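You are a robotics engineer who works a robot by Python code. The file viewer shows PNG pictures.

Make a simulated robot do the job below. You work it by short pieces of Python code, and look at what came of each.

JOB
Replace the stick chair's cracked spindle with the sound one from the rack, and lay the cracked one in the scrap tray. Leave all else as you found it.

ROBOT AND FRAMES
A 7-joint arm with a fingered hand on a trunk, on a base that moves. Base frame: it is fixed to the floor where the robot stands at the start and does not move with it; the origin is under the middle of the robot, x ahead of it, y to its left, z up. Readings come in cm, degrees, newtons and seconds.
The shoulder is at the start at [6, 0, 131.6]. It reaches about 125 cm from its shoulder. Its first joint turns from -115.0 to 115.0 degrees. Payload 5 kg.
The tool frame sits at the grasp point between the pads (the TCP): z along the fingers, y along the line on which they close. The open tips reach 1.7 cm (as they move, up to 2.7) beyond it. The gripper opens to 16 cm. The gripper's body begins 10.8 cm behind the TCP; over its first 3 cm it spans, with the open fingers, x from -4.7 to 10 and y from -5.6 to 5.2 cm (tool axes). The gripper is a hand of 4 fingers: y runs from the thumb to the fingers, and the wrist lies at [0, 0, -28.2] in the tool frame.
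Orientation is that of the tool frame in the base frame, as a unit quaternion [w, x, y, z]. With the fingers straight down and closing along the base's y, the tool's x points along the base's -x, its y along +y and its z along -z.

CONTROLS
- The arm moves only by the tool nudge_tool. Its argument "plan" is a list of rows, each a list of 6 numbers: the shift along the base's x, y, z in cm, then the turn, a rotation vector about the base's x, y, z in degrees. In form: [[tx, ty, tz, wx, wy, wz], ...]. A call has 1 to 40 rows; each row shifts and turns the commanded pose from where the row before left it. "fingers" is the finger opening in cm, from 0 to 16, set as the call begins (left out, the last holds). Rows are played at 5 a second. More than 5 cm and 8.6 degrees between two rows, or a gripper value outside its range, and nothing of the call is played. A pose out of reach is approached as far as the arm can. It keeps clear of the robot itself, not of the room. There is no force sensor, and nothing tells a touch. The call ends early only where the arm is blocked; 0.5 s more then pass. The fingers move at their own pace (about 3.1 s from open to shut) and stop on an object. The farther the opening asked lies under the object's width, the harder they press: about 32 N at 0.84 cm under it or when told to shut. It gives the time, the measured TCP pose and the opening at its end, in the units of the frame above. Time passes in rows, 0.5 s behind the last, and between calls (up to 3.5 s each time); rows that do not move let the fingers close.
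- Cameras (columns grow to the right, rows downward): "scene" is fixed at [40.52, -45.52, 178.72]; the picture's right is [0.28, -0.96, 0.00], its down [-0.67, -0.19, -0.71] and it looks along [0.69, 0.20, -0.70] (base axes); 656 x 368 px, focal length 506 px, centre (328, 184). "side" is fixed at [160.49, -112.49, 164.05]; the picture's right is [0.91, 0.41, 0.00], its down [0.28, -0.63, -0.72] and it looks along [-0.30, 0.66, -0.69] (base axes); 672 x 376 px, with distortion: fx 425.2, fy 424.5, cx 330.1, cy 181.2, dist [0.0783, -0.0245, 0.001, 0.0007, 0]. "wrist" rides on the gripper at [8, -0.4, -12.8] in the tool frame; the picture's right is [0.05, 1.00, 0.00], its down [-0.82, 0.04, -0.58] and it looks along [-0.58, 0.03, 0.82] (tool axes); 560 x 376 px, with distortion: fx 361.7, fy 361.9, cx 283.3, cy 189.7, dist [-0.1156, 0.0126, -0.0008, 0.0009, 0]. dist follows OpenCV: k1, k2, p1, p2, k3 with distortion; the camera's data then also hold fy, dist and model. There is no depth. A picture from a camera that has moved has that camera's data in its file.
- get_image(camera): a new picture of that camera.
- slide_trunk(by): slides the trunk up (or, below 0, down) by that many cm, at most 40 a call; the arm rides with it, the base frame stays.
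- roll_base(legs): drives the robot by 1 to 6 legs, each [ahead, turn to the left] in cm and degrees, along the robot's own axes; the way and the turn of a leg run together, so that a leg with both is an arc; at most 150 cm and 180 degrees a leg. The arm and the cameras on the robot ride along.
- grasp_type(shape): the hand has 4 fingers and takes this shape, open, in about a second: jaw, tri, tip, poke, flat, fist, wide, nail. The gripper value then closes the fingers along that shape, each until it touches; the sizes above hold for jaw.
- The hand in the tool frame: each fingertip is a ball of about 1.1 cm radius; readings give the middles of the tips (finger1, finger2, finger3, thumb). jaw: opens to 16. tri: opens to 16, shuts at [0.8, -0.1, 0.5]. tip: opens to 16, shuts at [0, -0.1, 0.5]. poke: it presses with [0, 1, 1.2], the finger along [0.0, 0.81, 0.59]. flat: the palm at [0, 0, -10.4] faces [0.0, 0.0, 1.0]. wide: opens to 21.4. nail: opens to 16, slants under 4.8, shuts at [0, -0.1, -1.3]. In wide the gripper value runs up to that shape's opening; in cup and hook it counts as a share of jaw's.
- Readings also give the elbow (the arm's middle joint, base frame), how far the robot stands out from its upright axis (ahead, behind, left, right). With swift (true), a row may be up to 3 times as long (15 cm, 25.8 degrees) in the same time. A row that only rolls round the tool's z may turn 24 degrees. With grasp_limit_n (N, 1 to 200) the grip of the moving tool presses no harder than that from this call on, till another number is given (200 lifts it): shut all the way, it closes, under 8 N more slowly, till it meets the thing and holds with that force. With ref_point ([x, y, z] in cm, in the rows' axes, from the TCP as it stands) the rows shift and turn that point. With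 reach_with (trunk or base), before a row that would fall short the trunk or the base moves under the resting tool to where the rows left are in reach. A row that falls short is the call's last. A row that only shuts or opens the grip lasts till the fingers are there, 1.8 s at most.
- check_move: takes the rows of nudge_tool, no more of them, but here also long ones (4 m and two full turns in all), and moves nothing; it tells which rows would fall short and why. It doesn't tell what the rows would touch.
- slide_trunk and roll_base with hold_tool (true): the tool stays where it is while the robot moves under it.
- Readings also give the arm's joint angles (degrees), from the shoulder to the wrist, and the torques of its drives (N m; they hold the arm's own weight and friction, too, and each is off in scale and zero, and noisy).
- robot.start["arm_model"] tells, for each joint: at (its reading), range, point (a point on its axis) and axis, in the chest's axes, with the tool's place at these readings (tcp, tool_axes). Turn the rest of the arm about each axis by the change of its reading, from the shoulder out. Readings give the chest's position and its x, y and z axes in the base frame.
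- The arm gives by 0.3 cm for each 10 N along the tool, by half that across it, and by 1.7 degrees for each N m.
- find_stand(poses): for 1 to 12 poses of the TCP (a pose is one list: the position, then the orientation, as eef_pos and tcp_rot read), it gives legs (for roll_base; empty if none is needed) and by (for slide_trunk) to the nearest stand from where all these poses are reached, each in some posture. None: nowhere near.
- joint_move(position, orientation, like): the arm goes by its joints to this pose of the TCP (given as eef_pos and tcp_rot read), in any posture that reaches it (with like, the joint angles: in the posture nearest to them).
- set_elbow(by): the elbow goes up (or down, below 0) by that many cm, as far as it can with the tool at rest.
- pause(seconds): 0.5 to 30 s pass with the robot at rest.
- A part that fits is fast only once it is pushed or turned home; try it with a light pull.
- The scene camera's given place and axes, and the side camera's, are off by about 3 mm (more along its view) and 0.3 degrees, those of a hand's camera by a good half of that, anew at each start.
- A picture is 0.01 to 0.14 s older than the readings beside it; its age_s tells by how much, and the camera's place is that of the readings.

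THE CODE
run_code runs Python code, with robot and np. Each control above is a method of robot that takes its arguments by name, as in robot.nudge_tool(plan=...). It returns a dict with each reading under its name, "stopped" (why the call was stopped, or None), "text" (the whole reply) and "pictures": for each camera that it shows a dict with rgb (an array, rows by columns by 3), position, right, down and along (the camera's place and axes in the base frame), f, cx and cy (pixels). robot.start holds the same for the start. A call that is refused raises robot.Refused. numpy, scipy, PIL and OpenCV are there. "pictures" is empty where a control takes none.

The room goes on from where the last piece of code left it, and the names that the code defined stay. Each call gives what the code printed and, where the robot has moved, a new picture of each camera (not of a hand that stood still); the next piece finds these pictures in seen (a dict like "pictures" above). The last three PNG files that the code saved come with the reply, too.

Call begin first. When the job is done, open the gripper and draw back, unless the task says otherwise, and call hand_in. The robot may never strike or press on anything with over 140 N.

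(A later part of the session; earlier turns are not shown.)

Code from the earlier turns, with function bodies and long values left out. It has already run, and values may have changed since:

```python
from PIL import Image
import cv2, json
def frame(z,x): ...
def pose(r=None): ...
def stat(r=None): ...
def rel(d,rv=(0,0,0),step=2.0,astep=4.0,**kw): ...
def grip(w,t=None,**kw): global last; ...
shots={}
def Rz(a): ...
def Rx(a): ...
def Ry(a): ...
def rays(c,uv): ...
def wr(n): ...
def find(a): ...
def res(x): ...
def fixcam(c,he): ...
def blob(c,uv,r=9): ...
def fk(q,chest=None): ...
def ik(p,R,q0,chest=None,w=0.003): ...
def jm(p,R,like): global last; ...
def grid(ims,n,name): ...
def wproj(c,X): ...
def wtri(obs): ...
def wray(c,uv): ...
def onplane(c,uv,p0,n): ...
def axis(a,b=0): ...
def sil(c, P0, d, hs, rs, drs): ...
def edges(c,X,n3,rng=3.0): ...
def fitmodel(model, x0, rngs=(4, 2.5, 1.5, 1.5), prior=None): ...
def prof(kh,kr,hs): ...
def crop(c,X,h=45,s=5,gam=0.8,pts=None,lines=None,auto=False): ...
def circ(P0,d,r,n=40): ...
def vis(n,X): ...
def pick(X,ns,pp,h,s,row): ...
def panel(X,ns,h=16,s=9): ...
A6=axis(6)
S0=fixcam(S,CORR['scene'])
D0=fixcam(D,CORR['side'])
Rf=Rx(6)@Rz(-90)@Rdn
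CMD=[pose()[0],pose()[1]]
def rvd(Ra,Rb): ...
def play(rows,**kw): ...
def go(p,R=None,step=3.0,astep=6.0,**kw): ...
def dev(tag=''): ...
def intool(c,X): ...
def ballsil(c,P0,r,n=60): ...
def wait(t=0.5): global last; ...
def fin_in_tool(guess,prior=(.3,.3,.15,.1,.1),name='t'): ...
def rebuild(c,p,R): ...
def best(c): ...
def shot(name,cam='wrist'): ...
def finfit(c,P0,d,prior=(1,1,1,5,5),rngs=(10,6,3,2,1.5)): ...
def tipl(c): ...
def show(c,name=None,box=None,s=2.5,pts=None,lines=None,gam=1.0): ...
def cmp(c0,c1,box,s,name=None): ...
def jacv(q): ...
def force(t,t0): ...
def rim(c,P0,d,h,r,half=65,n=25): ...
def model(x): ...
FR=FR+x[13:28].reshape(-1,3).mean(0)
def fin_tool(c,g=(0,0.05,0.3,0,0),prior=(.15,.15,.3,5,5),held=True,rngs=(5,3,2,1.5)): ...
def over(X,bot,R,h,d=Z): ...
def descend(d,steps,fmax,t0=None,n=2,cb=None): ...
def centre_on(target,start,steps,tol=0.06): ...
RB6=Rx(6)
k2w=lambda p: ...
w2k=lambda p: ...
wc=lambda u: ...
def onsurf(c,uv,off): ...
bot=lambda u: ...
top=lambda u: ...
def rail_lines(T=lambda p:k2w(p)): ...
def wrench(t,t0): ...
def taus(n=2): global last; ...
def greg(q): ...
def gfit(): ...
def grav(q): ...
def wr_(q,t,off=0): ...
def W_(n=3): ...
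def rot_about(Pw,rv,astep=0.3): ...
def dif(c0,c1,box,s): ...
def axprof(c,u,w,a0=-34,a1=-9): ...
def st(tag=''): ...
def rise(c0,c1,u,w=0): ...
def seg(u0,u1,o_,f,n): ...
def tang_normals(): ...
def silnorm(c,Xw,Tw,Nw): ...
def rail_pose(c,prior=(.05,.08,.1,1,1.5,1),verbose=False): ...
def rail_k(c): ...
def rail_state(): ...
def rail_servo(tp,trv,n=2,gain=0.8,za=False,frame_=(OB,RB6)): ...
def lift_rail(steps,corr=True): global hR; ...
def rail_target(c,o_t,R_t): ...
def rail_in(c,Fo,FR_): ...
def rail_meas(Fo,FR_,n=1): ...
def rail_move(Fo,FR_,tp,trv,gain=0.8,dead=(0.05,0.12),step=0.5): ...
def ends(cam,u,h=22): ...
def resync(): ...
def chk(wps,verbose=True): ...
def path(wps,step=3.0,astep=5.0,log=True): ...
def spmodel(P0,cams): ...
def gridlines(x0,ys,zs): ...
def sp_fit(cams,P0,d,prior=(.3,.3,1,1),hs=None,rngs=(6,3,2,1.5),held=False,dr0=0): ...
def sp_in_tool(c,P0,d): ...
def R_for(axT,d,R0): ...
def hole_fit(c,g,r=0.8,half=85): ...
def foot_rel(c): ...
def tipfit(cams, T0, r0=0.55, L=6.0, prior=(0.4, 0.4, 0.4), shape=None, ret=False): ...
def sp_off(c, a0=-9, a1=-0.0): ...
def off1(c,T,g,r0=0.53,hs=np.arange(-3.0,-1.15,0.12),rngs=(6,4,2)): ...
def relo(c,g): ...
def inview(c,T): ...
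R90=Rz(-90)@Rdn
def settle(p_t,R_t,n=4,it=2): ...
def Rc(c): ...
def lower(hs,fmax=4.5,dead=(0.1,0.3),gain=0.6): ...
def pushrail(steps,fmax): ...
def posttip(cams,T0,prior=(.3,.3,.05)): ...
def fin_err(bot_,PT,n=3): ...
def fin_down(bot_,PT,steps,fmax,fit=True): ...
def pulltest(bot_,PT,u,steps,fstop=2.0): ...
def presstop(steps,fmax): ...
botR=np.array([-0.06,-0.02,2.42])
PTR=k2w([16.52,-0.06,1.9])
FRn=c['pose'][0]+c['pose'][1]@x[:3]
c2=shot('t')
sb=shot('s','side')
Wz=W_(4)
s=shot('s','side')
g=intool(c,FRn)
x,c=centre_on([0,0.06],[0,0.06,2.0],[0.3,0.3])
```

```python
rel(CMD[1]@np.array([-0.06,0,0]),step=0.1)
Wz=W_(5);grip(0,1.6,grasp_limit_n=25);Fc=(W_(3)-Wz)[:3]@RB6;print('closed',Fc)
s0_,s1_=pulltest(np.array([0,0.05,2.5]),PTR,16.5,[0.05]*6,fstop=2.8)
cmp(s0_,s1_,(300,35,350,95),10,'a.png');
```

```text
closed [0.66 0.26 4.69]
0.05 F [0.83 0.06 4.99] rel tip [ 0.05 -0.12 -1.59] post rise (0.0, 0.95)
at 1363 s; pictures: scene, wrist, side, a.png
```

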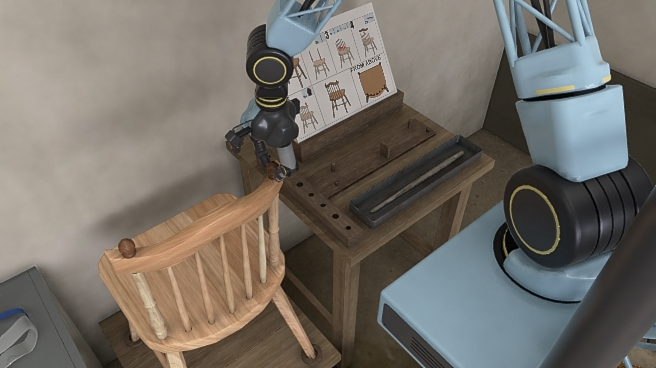

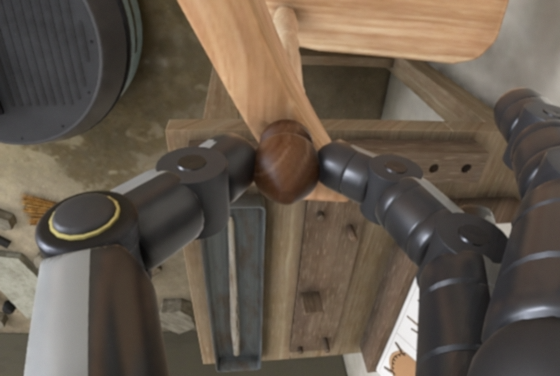

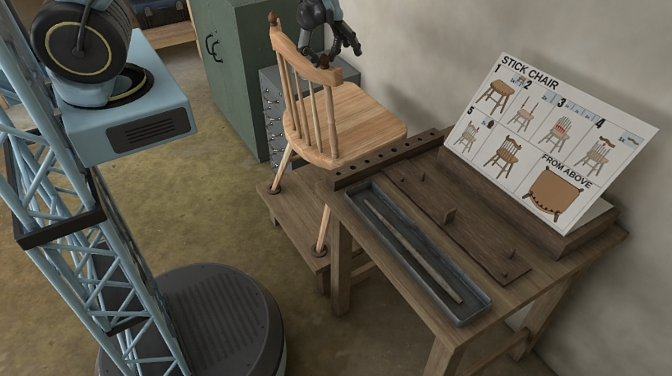

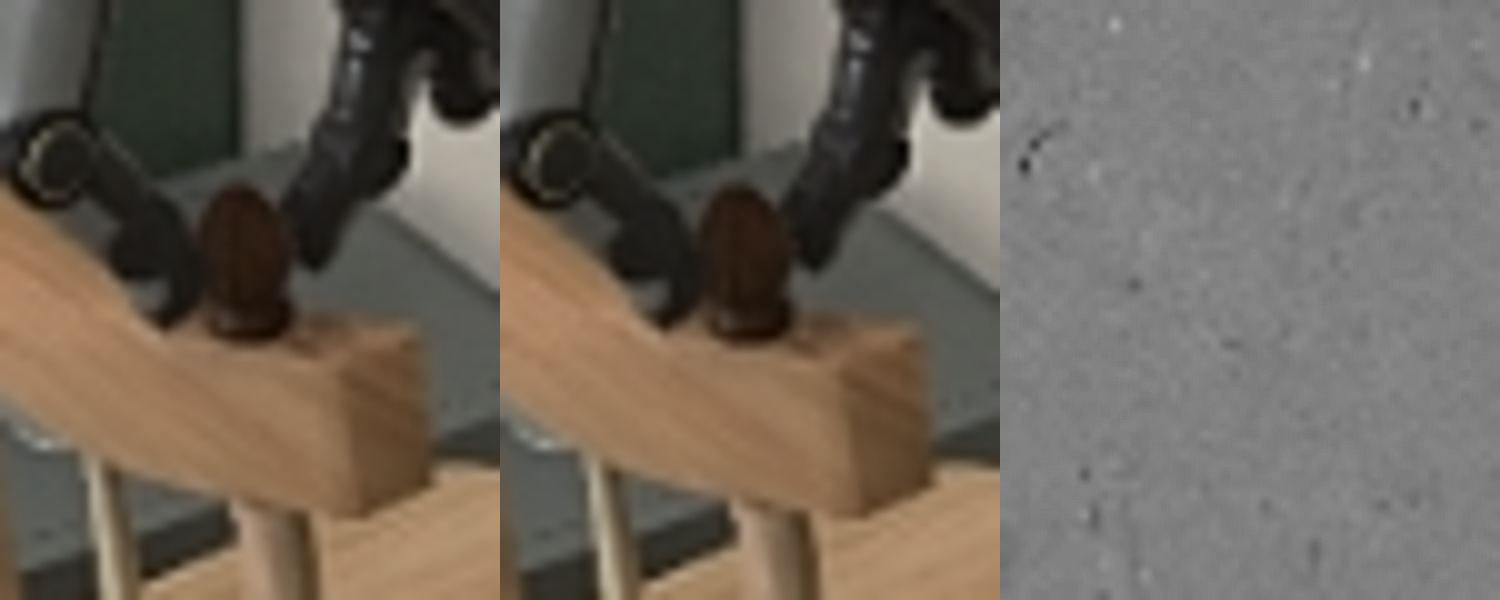

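```python
for s_ in (0.25,0.2,0.15):
    rel(-A6*s_,step=0.1);print((W_(2)-Wz)[:3]@RB6)
rel(A6*0.15,step=0.1);print((W_(2)-Wz)[:3]@RB6)
grip(3.5,0.5);grip(5,0.8)
rel(A6*4.2,step=0.8);grip(0,2.0,grasp_limit_n=200)
e=fin_err(np.zeros(3),k2w([16.53,-0.12,6.1]),4);print(e);rel(-RB6@e,step=0.12)
Wz=W_(4);presstop([0.3,0.2,0.2,0.2,0.2,0.15,0.15,0.15,0.15,0.15],15)
rel(A6*1.3,step=0.2);rel(A6*8,step=1.5);grip(8,1.5)
kF=shot('kF','scene');sF=shot('sF','side')
cmp(S0,kF,(90,150,300,368),3,'b.png');cmp(D0,sF,(255,0,355,170),5,'c.png');
```

```text
[ 0.73 -0.15  1.26]
[ 0.25 -0.12 -3.34]
[ 0.56  0.08 -4.97]
[ 0.06 -0.18 -3.81]
[-0.03 -0.09  0.46]
0.3 F [ 0.04  0.06 -3.79] tcp [16.41 -0.21  6.01] w 0.01 [-0.03, 0.61, 0.6] [-0.03, -1.06, 0.25]
0.2 F [ 0.    0.4  -7.92] tcp [16.52 -0.07  5.96] w 0.01 [0.02, 0.51, 0.52] [-0.02, -1.11, 0.3]
0.2 F [ -0.17   1.18 -12.02] tcp [16.52 -0.07  5.93] w 0.01 [0.02, 0.51, 0.52] [-0.02, -1.11, 0.3]
0.2 F [ -0.6    0.2  -17.21] tcp [16.56 -0.05  5.95] w 0.01 [0.02, 0.51, 0.52] [-0.02, -1.11, 0.3]
at 1400 s; pictures: scene, wrist, side, b.png, c.png
```

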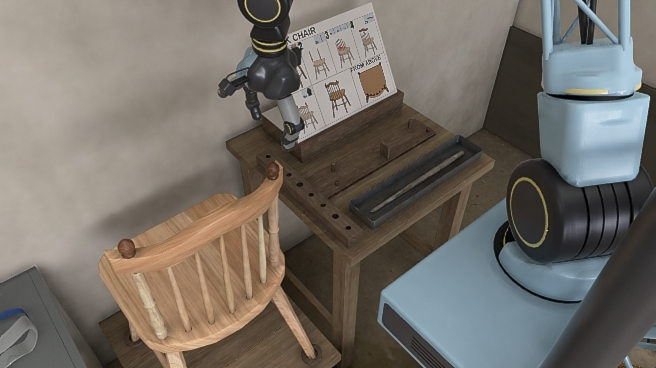

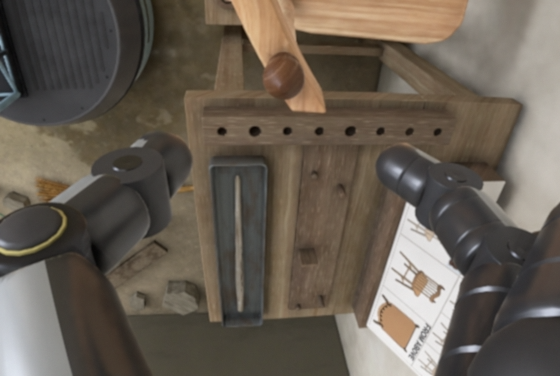

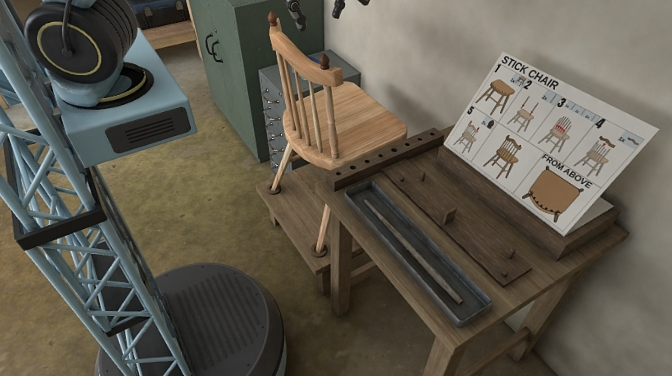

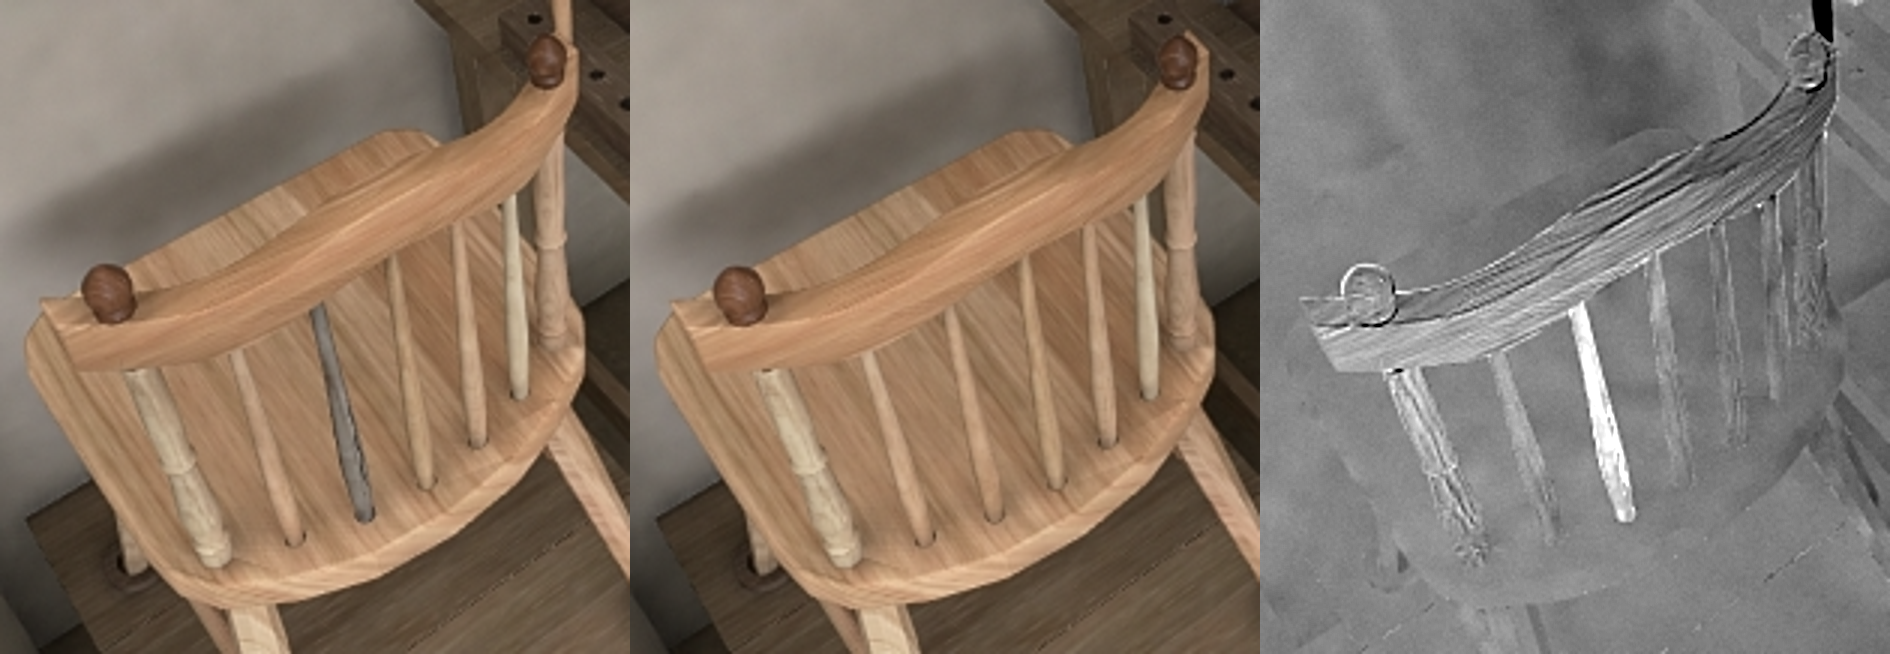

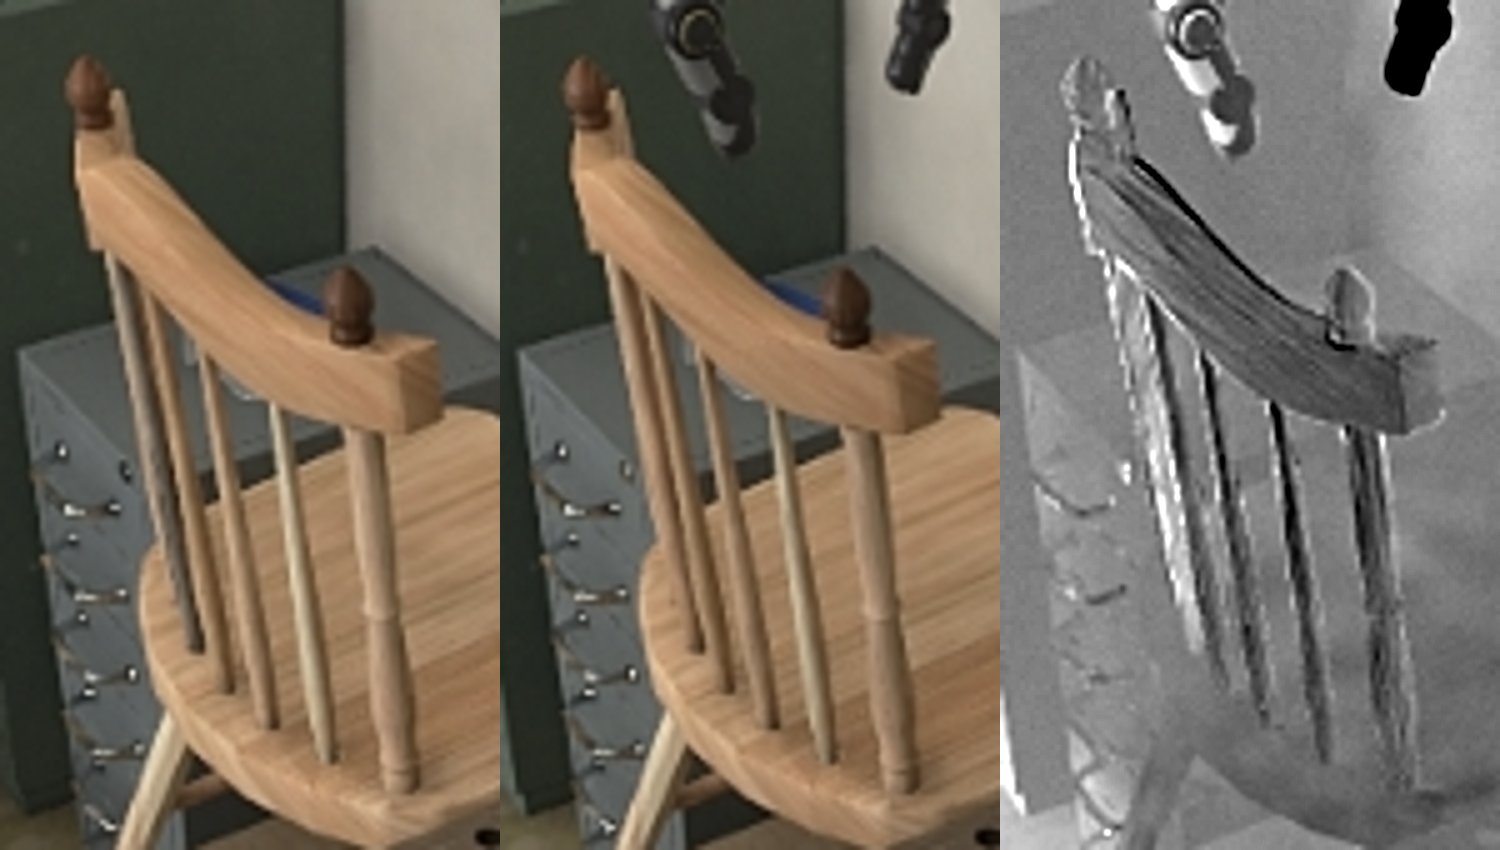

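```python
ref=shots['finR_home'];print(ref['pose'][0],rvd(ref['pose'][1],Rf))
grip(6,0.5)
devv=pose()[0]-CMD[0]
go(ref['pose'][0]-devv+A6*3,Rf,step=1.5);e=fin_err(np.zeros(3),ref['pose'][0]+A6*3,3);rel(-RB6@e-A6*3,step=0.6);wait()
c=shot('fR_end');print(c['pose'][0],rvd(c['pose'][1],Rf))
for k_ in (ref,c):
    x,b_,d=fin_tool(k_,(*intool(k_,FR),0,0),prior=(.2,.2,.2,1,1),held=False,rngs=(6,4,2,1.5));print(w2k(k_['pose'][0]+k_['pose'][1]@x[:3]))
Image.fromarray(np.hstack([show(k_,None,(200,60,380,230),5,gam=0.8) for k_ in (ref,c)])).save('a.png')
rel(A6*4,step=1);rel(A6*8,step=2)
```

```text
[ 16.35  -0.44 105.57] [0.08 0.09 0.05]
[ 16.3   -0.43 105.67] [-0.11  0.02  0.04]
  finial in tool [0.11 0.04 0.25 1.46 0.11] sd [0.02 0.   0.03 0.23 0.19] bottom [0.05 0.04 2.5 ] fit 0.2 106
[16.44 -0.01  2.38]
  finial in tool [ 0.01 -0.16  0.32  0.26 -0.68] sd [0.02 0.   0.03 0.35 0.21] bottom [-0.   -0.13  2.58] fit 0.22 107
[16.48 -0.18  2.41]
at 1409 s; pictures: scene, wrist, side, a.png
```

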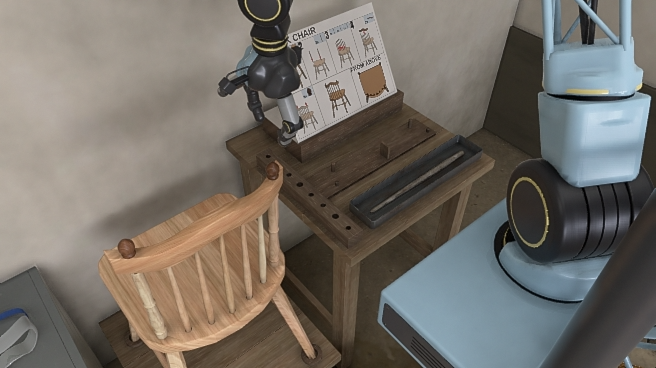

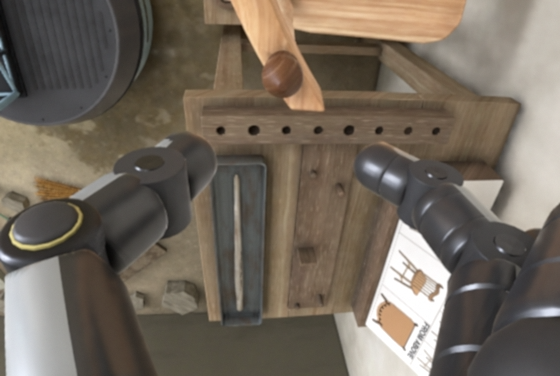

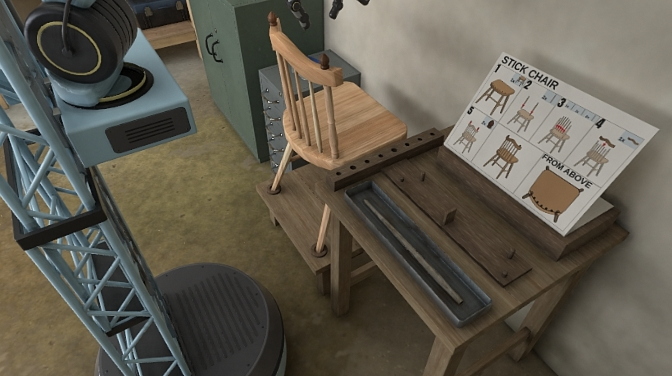

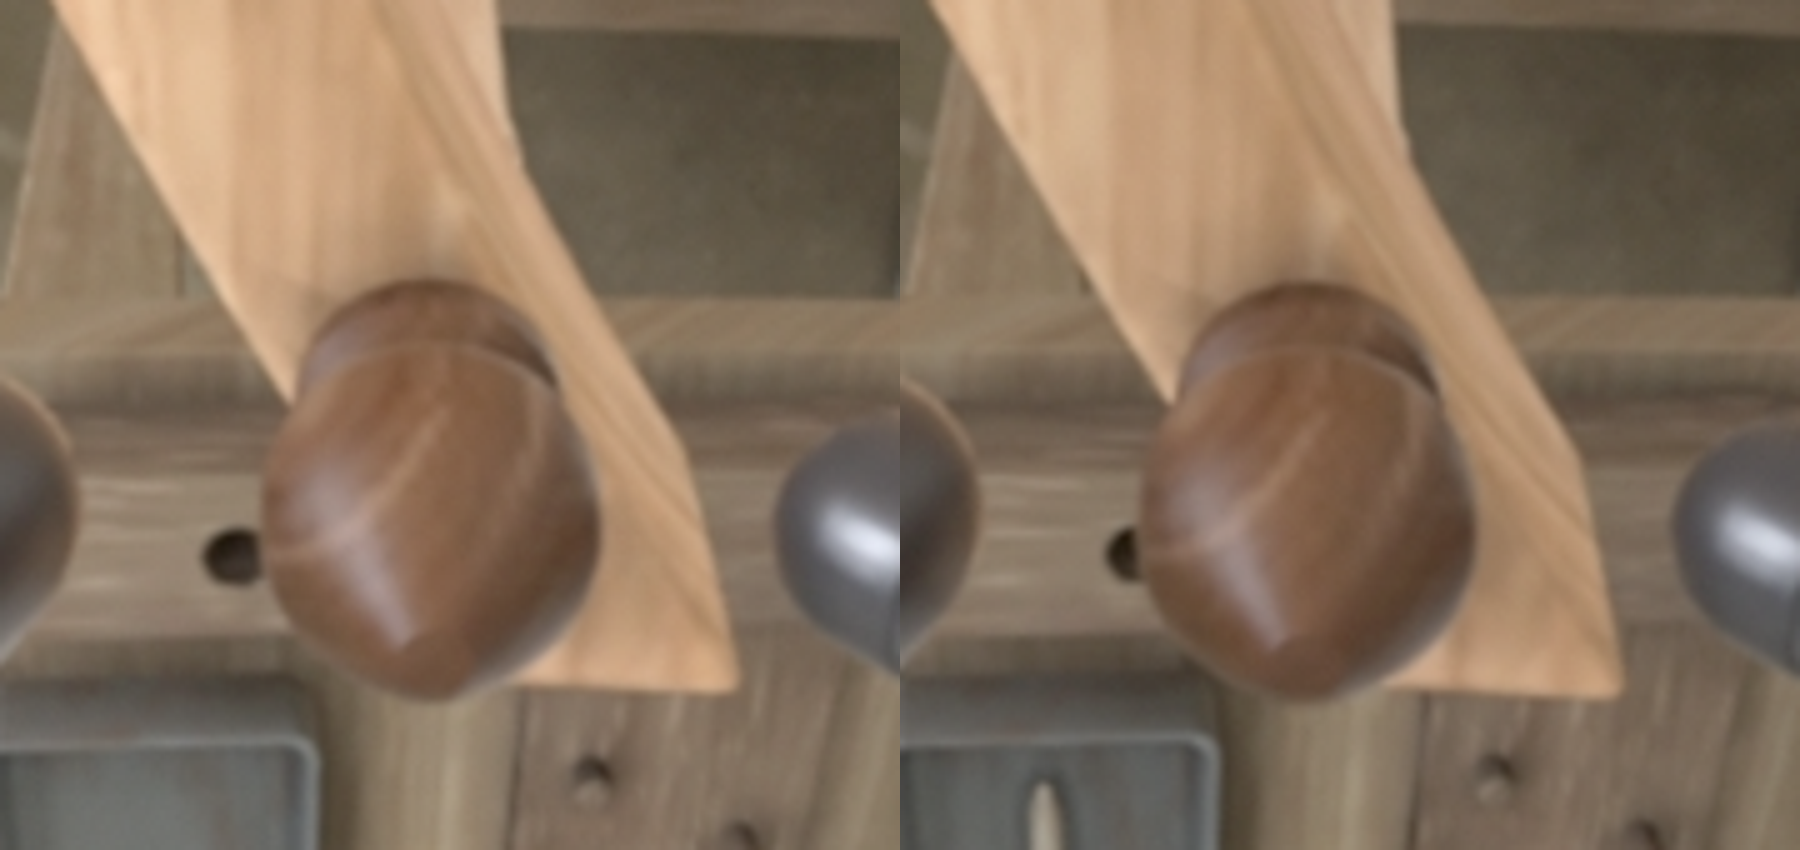

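```python
path([([24,-10,124],R90)],log=False)
last=robot.grasp_type(shape='jaw');wait(1);grip(16,0.5)
last=robot.roll_base(legs=[[-25,0]]);wait(2);resync();stat()
kF=shot('kF','scene');sF=shot('sF','side')
def vcmp(c0,c1,s,name):
    box=(0,0,c0['rgb'].shape[1],c0['rgb'].shape[0]);o=cmp(c0,c1,box,s);w_=o.shape[1]//3
    Image.fromarray(np.vstack([o[:,i*w_:(i+1)*w_] for i in range(3)])).save(name)
vcmp(S0,kF,1.5,'a.png');vcmp(D0,sF,1.5,'b.png')
```

```text
every row is in reach
t 1417.5 p [ 23.05 -34.85 123.98] x [-1.0, -0.003, 0.001] z [-0.001, -0.004, -1.0] w 15.91 stop None
   q [52.3, 11.0, 63.9, 126.9, -13.0, 49.3, 19.6] tau [3.26, -11.46, 3.31, -13.5, -0.33, 0.02, 0.23] elb [ 34.78 -70.25 179.35] chest z 130.64
at 1418 s; pictures: scene, wrist, side, a.png, b.png
```

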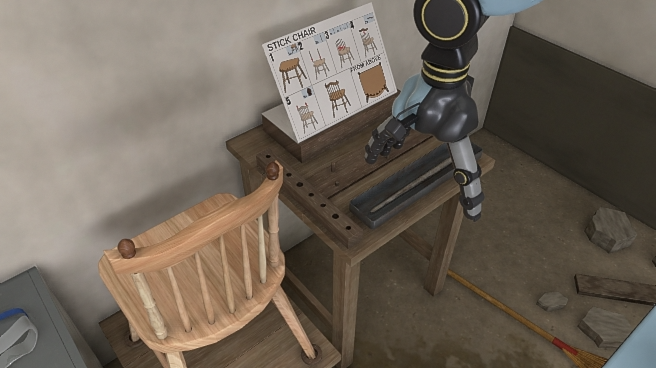

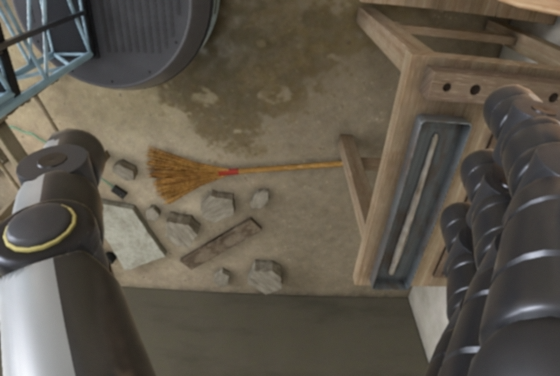

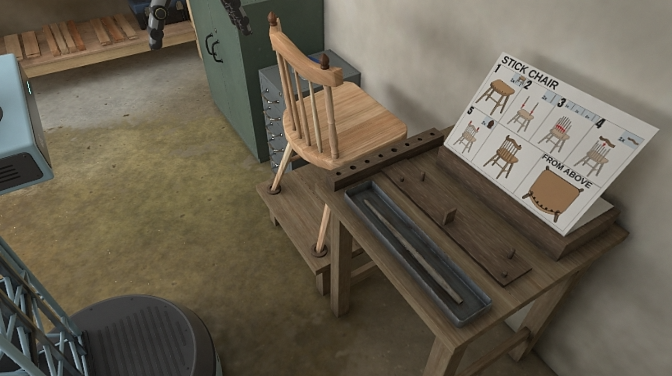

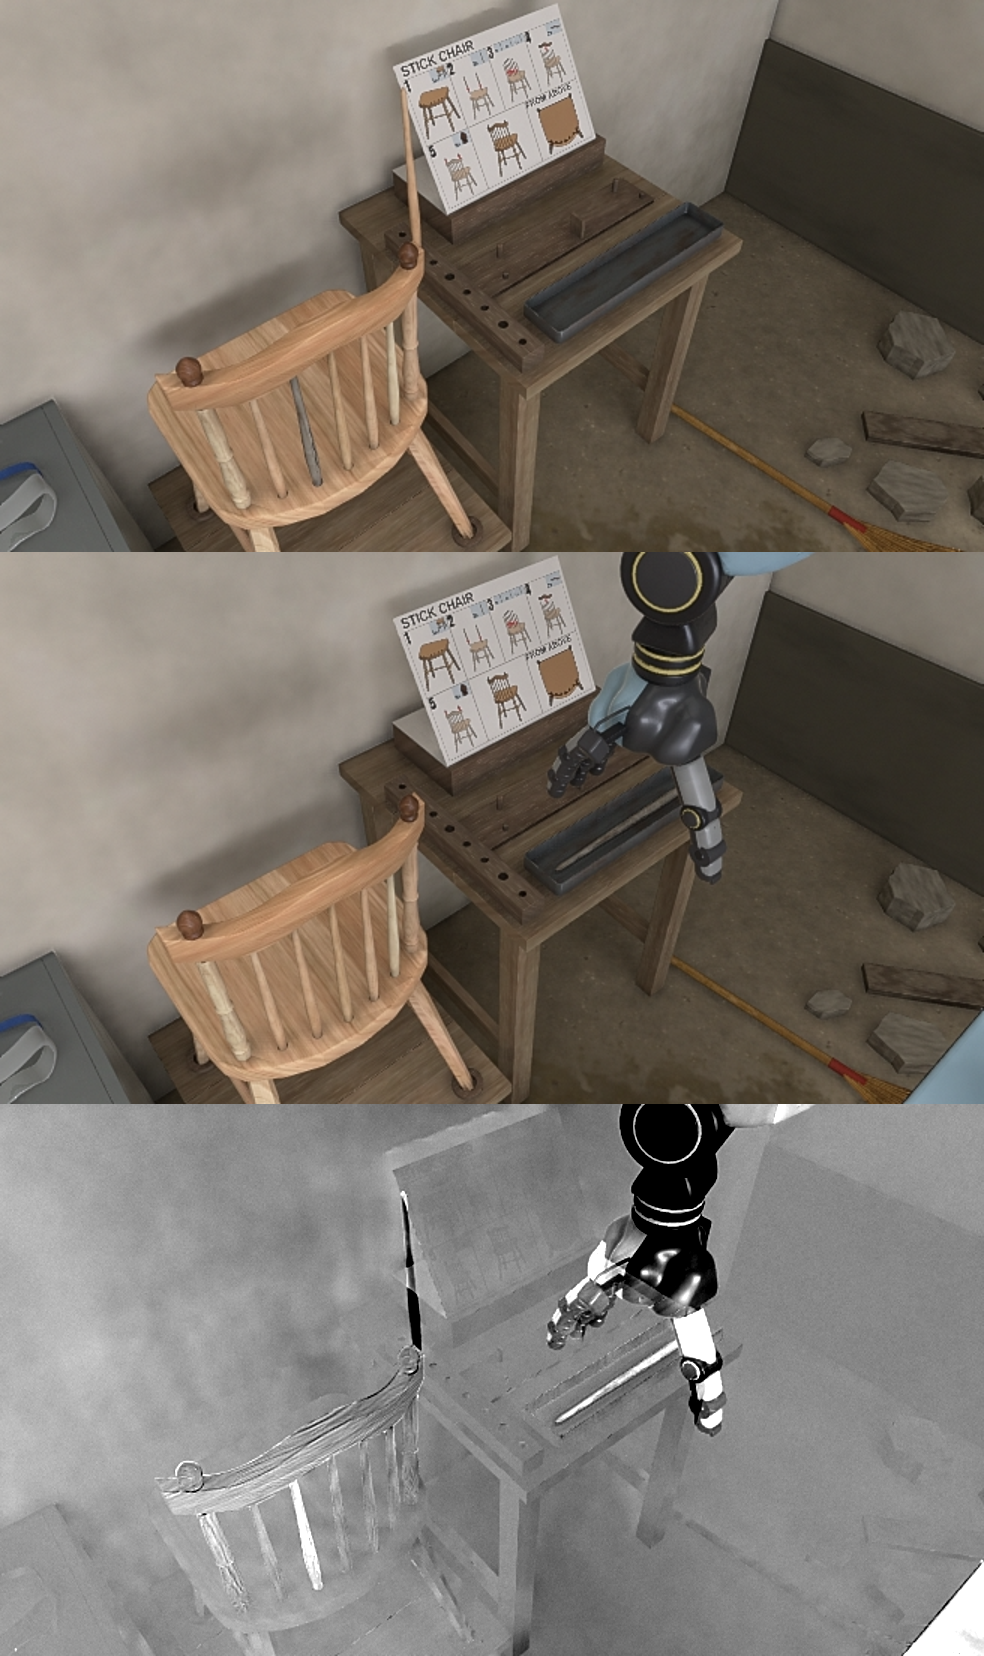

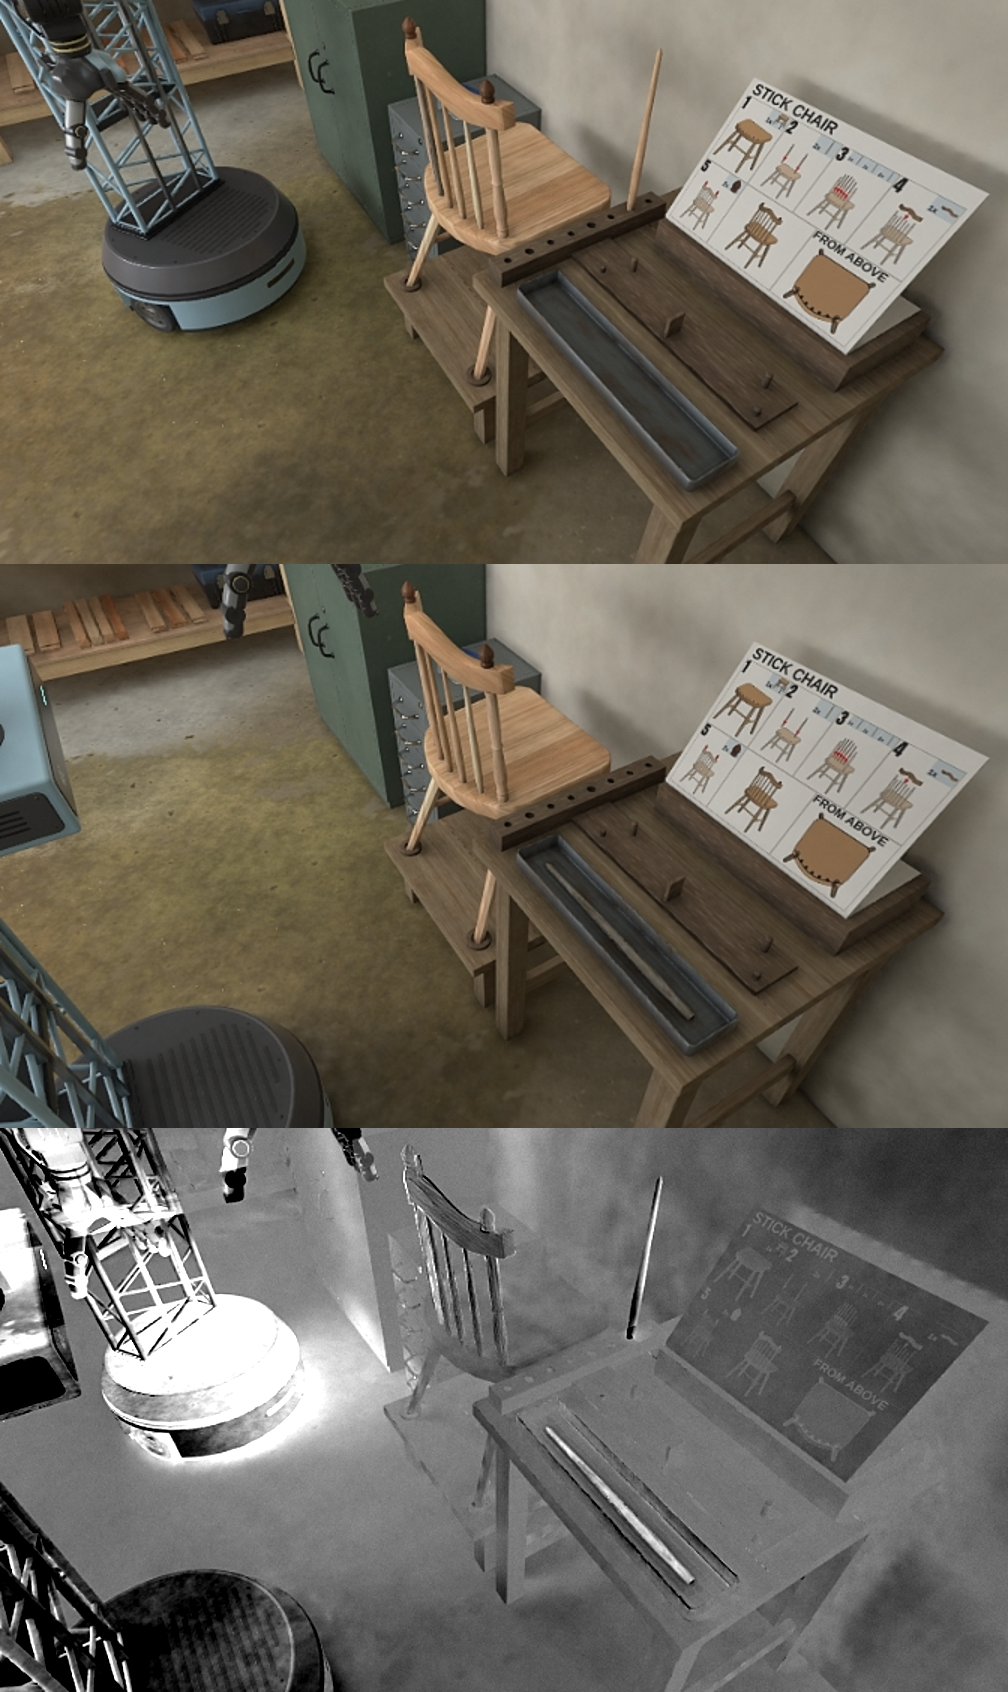

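Request:
hand_in()

```text
Handed in.
```

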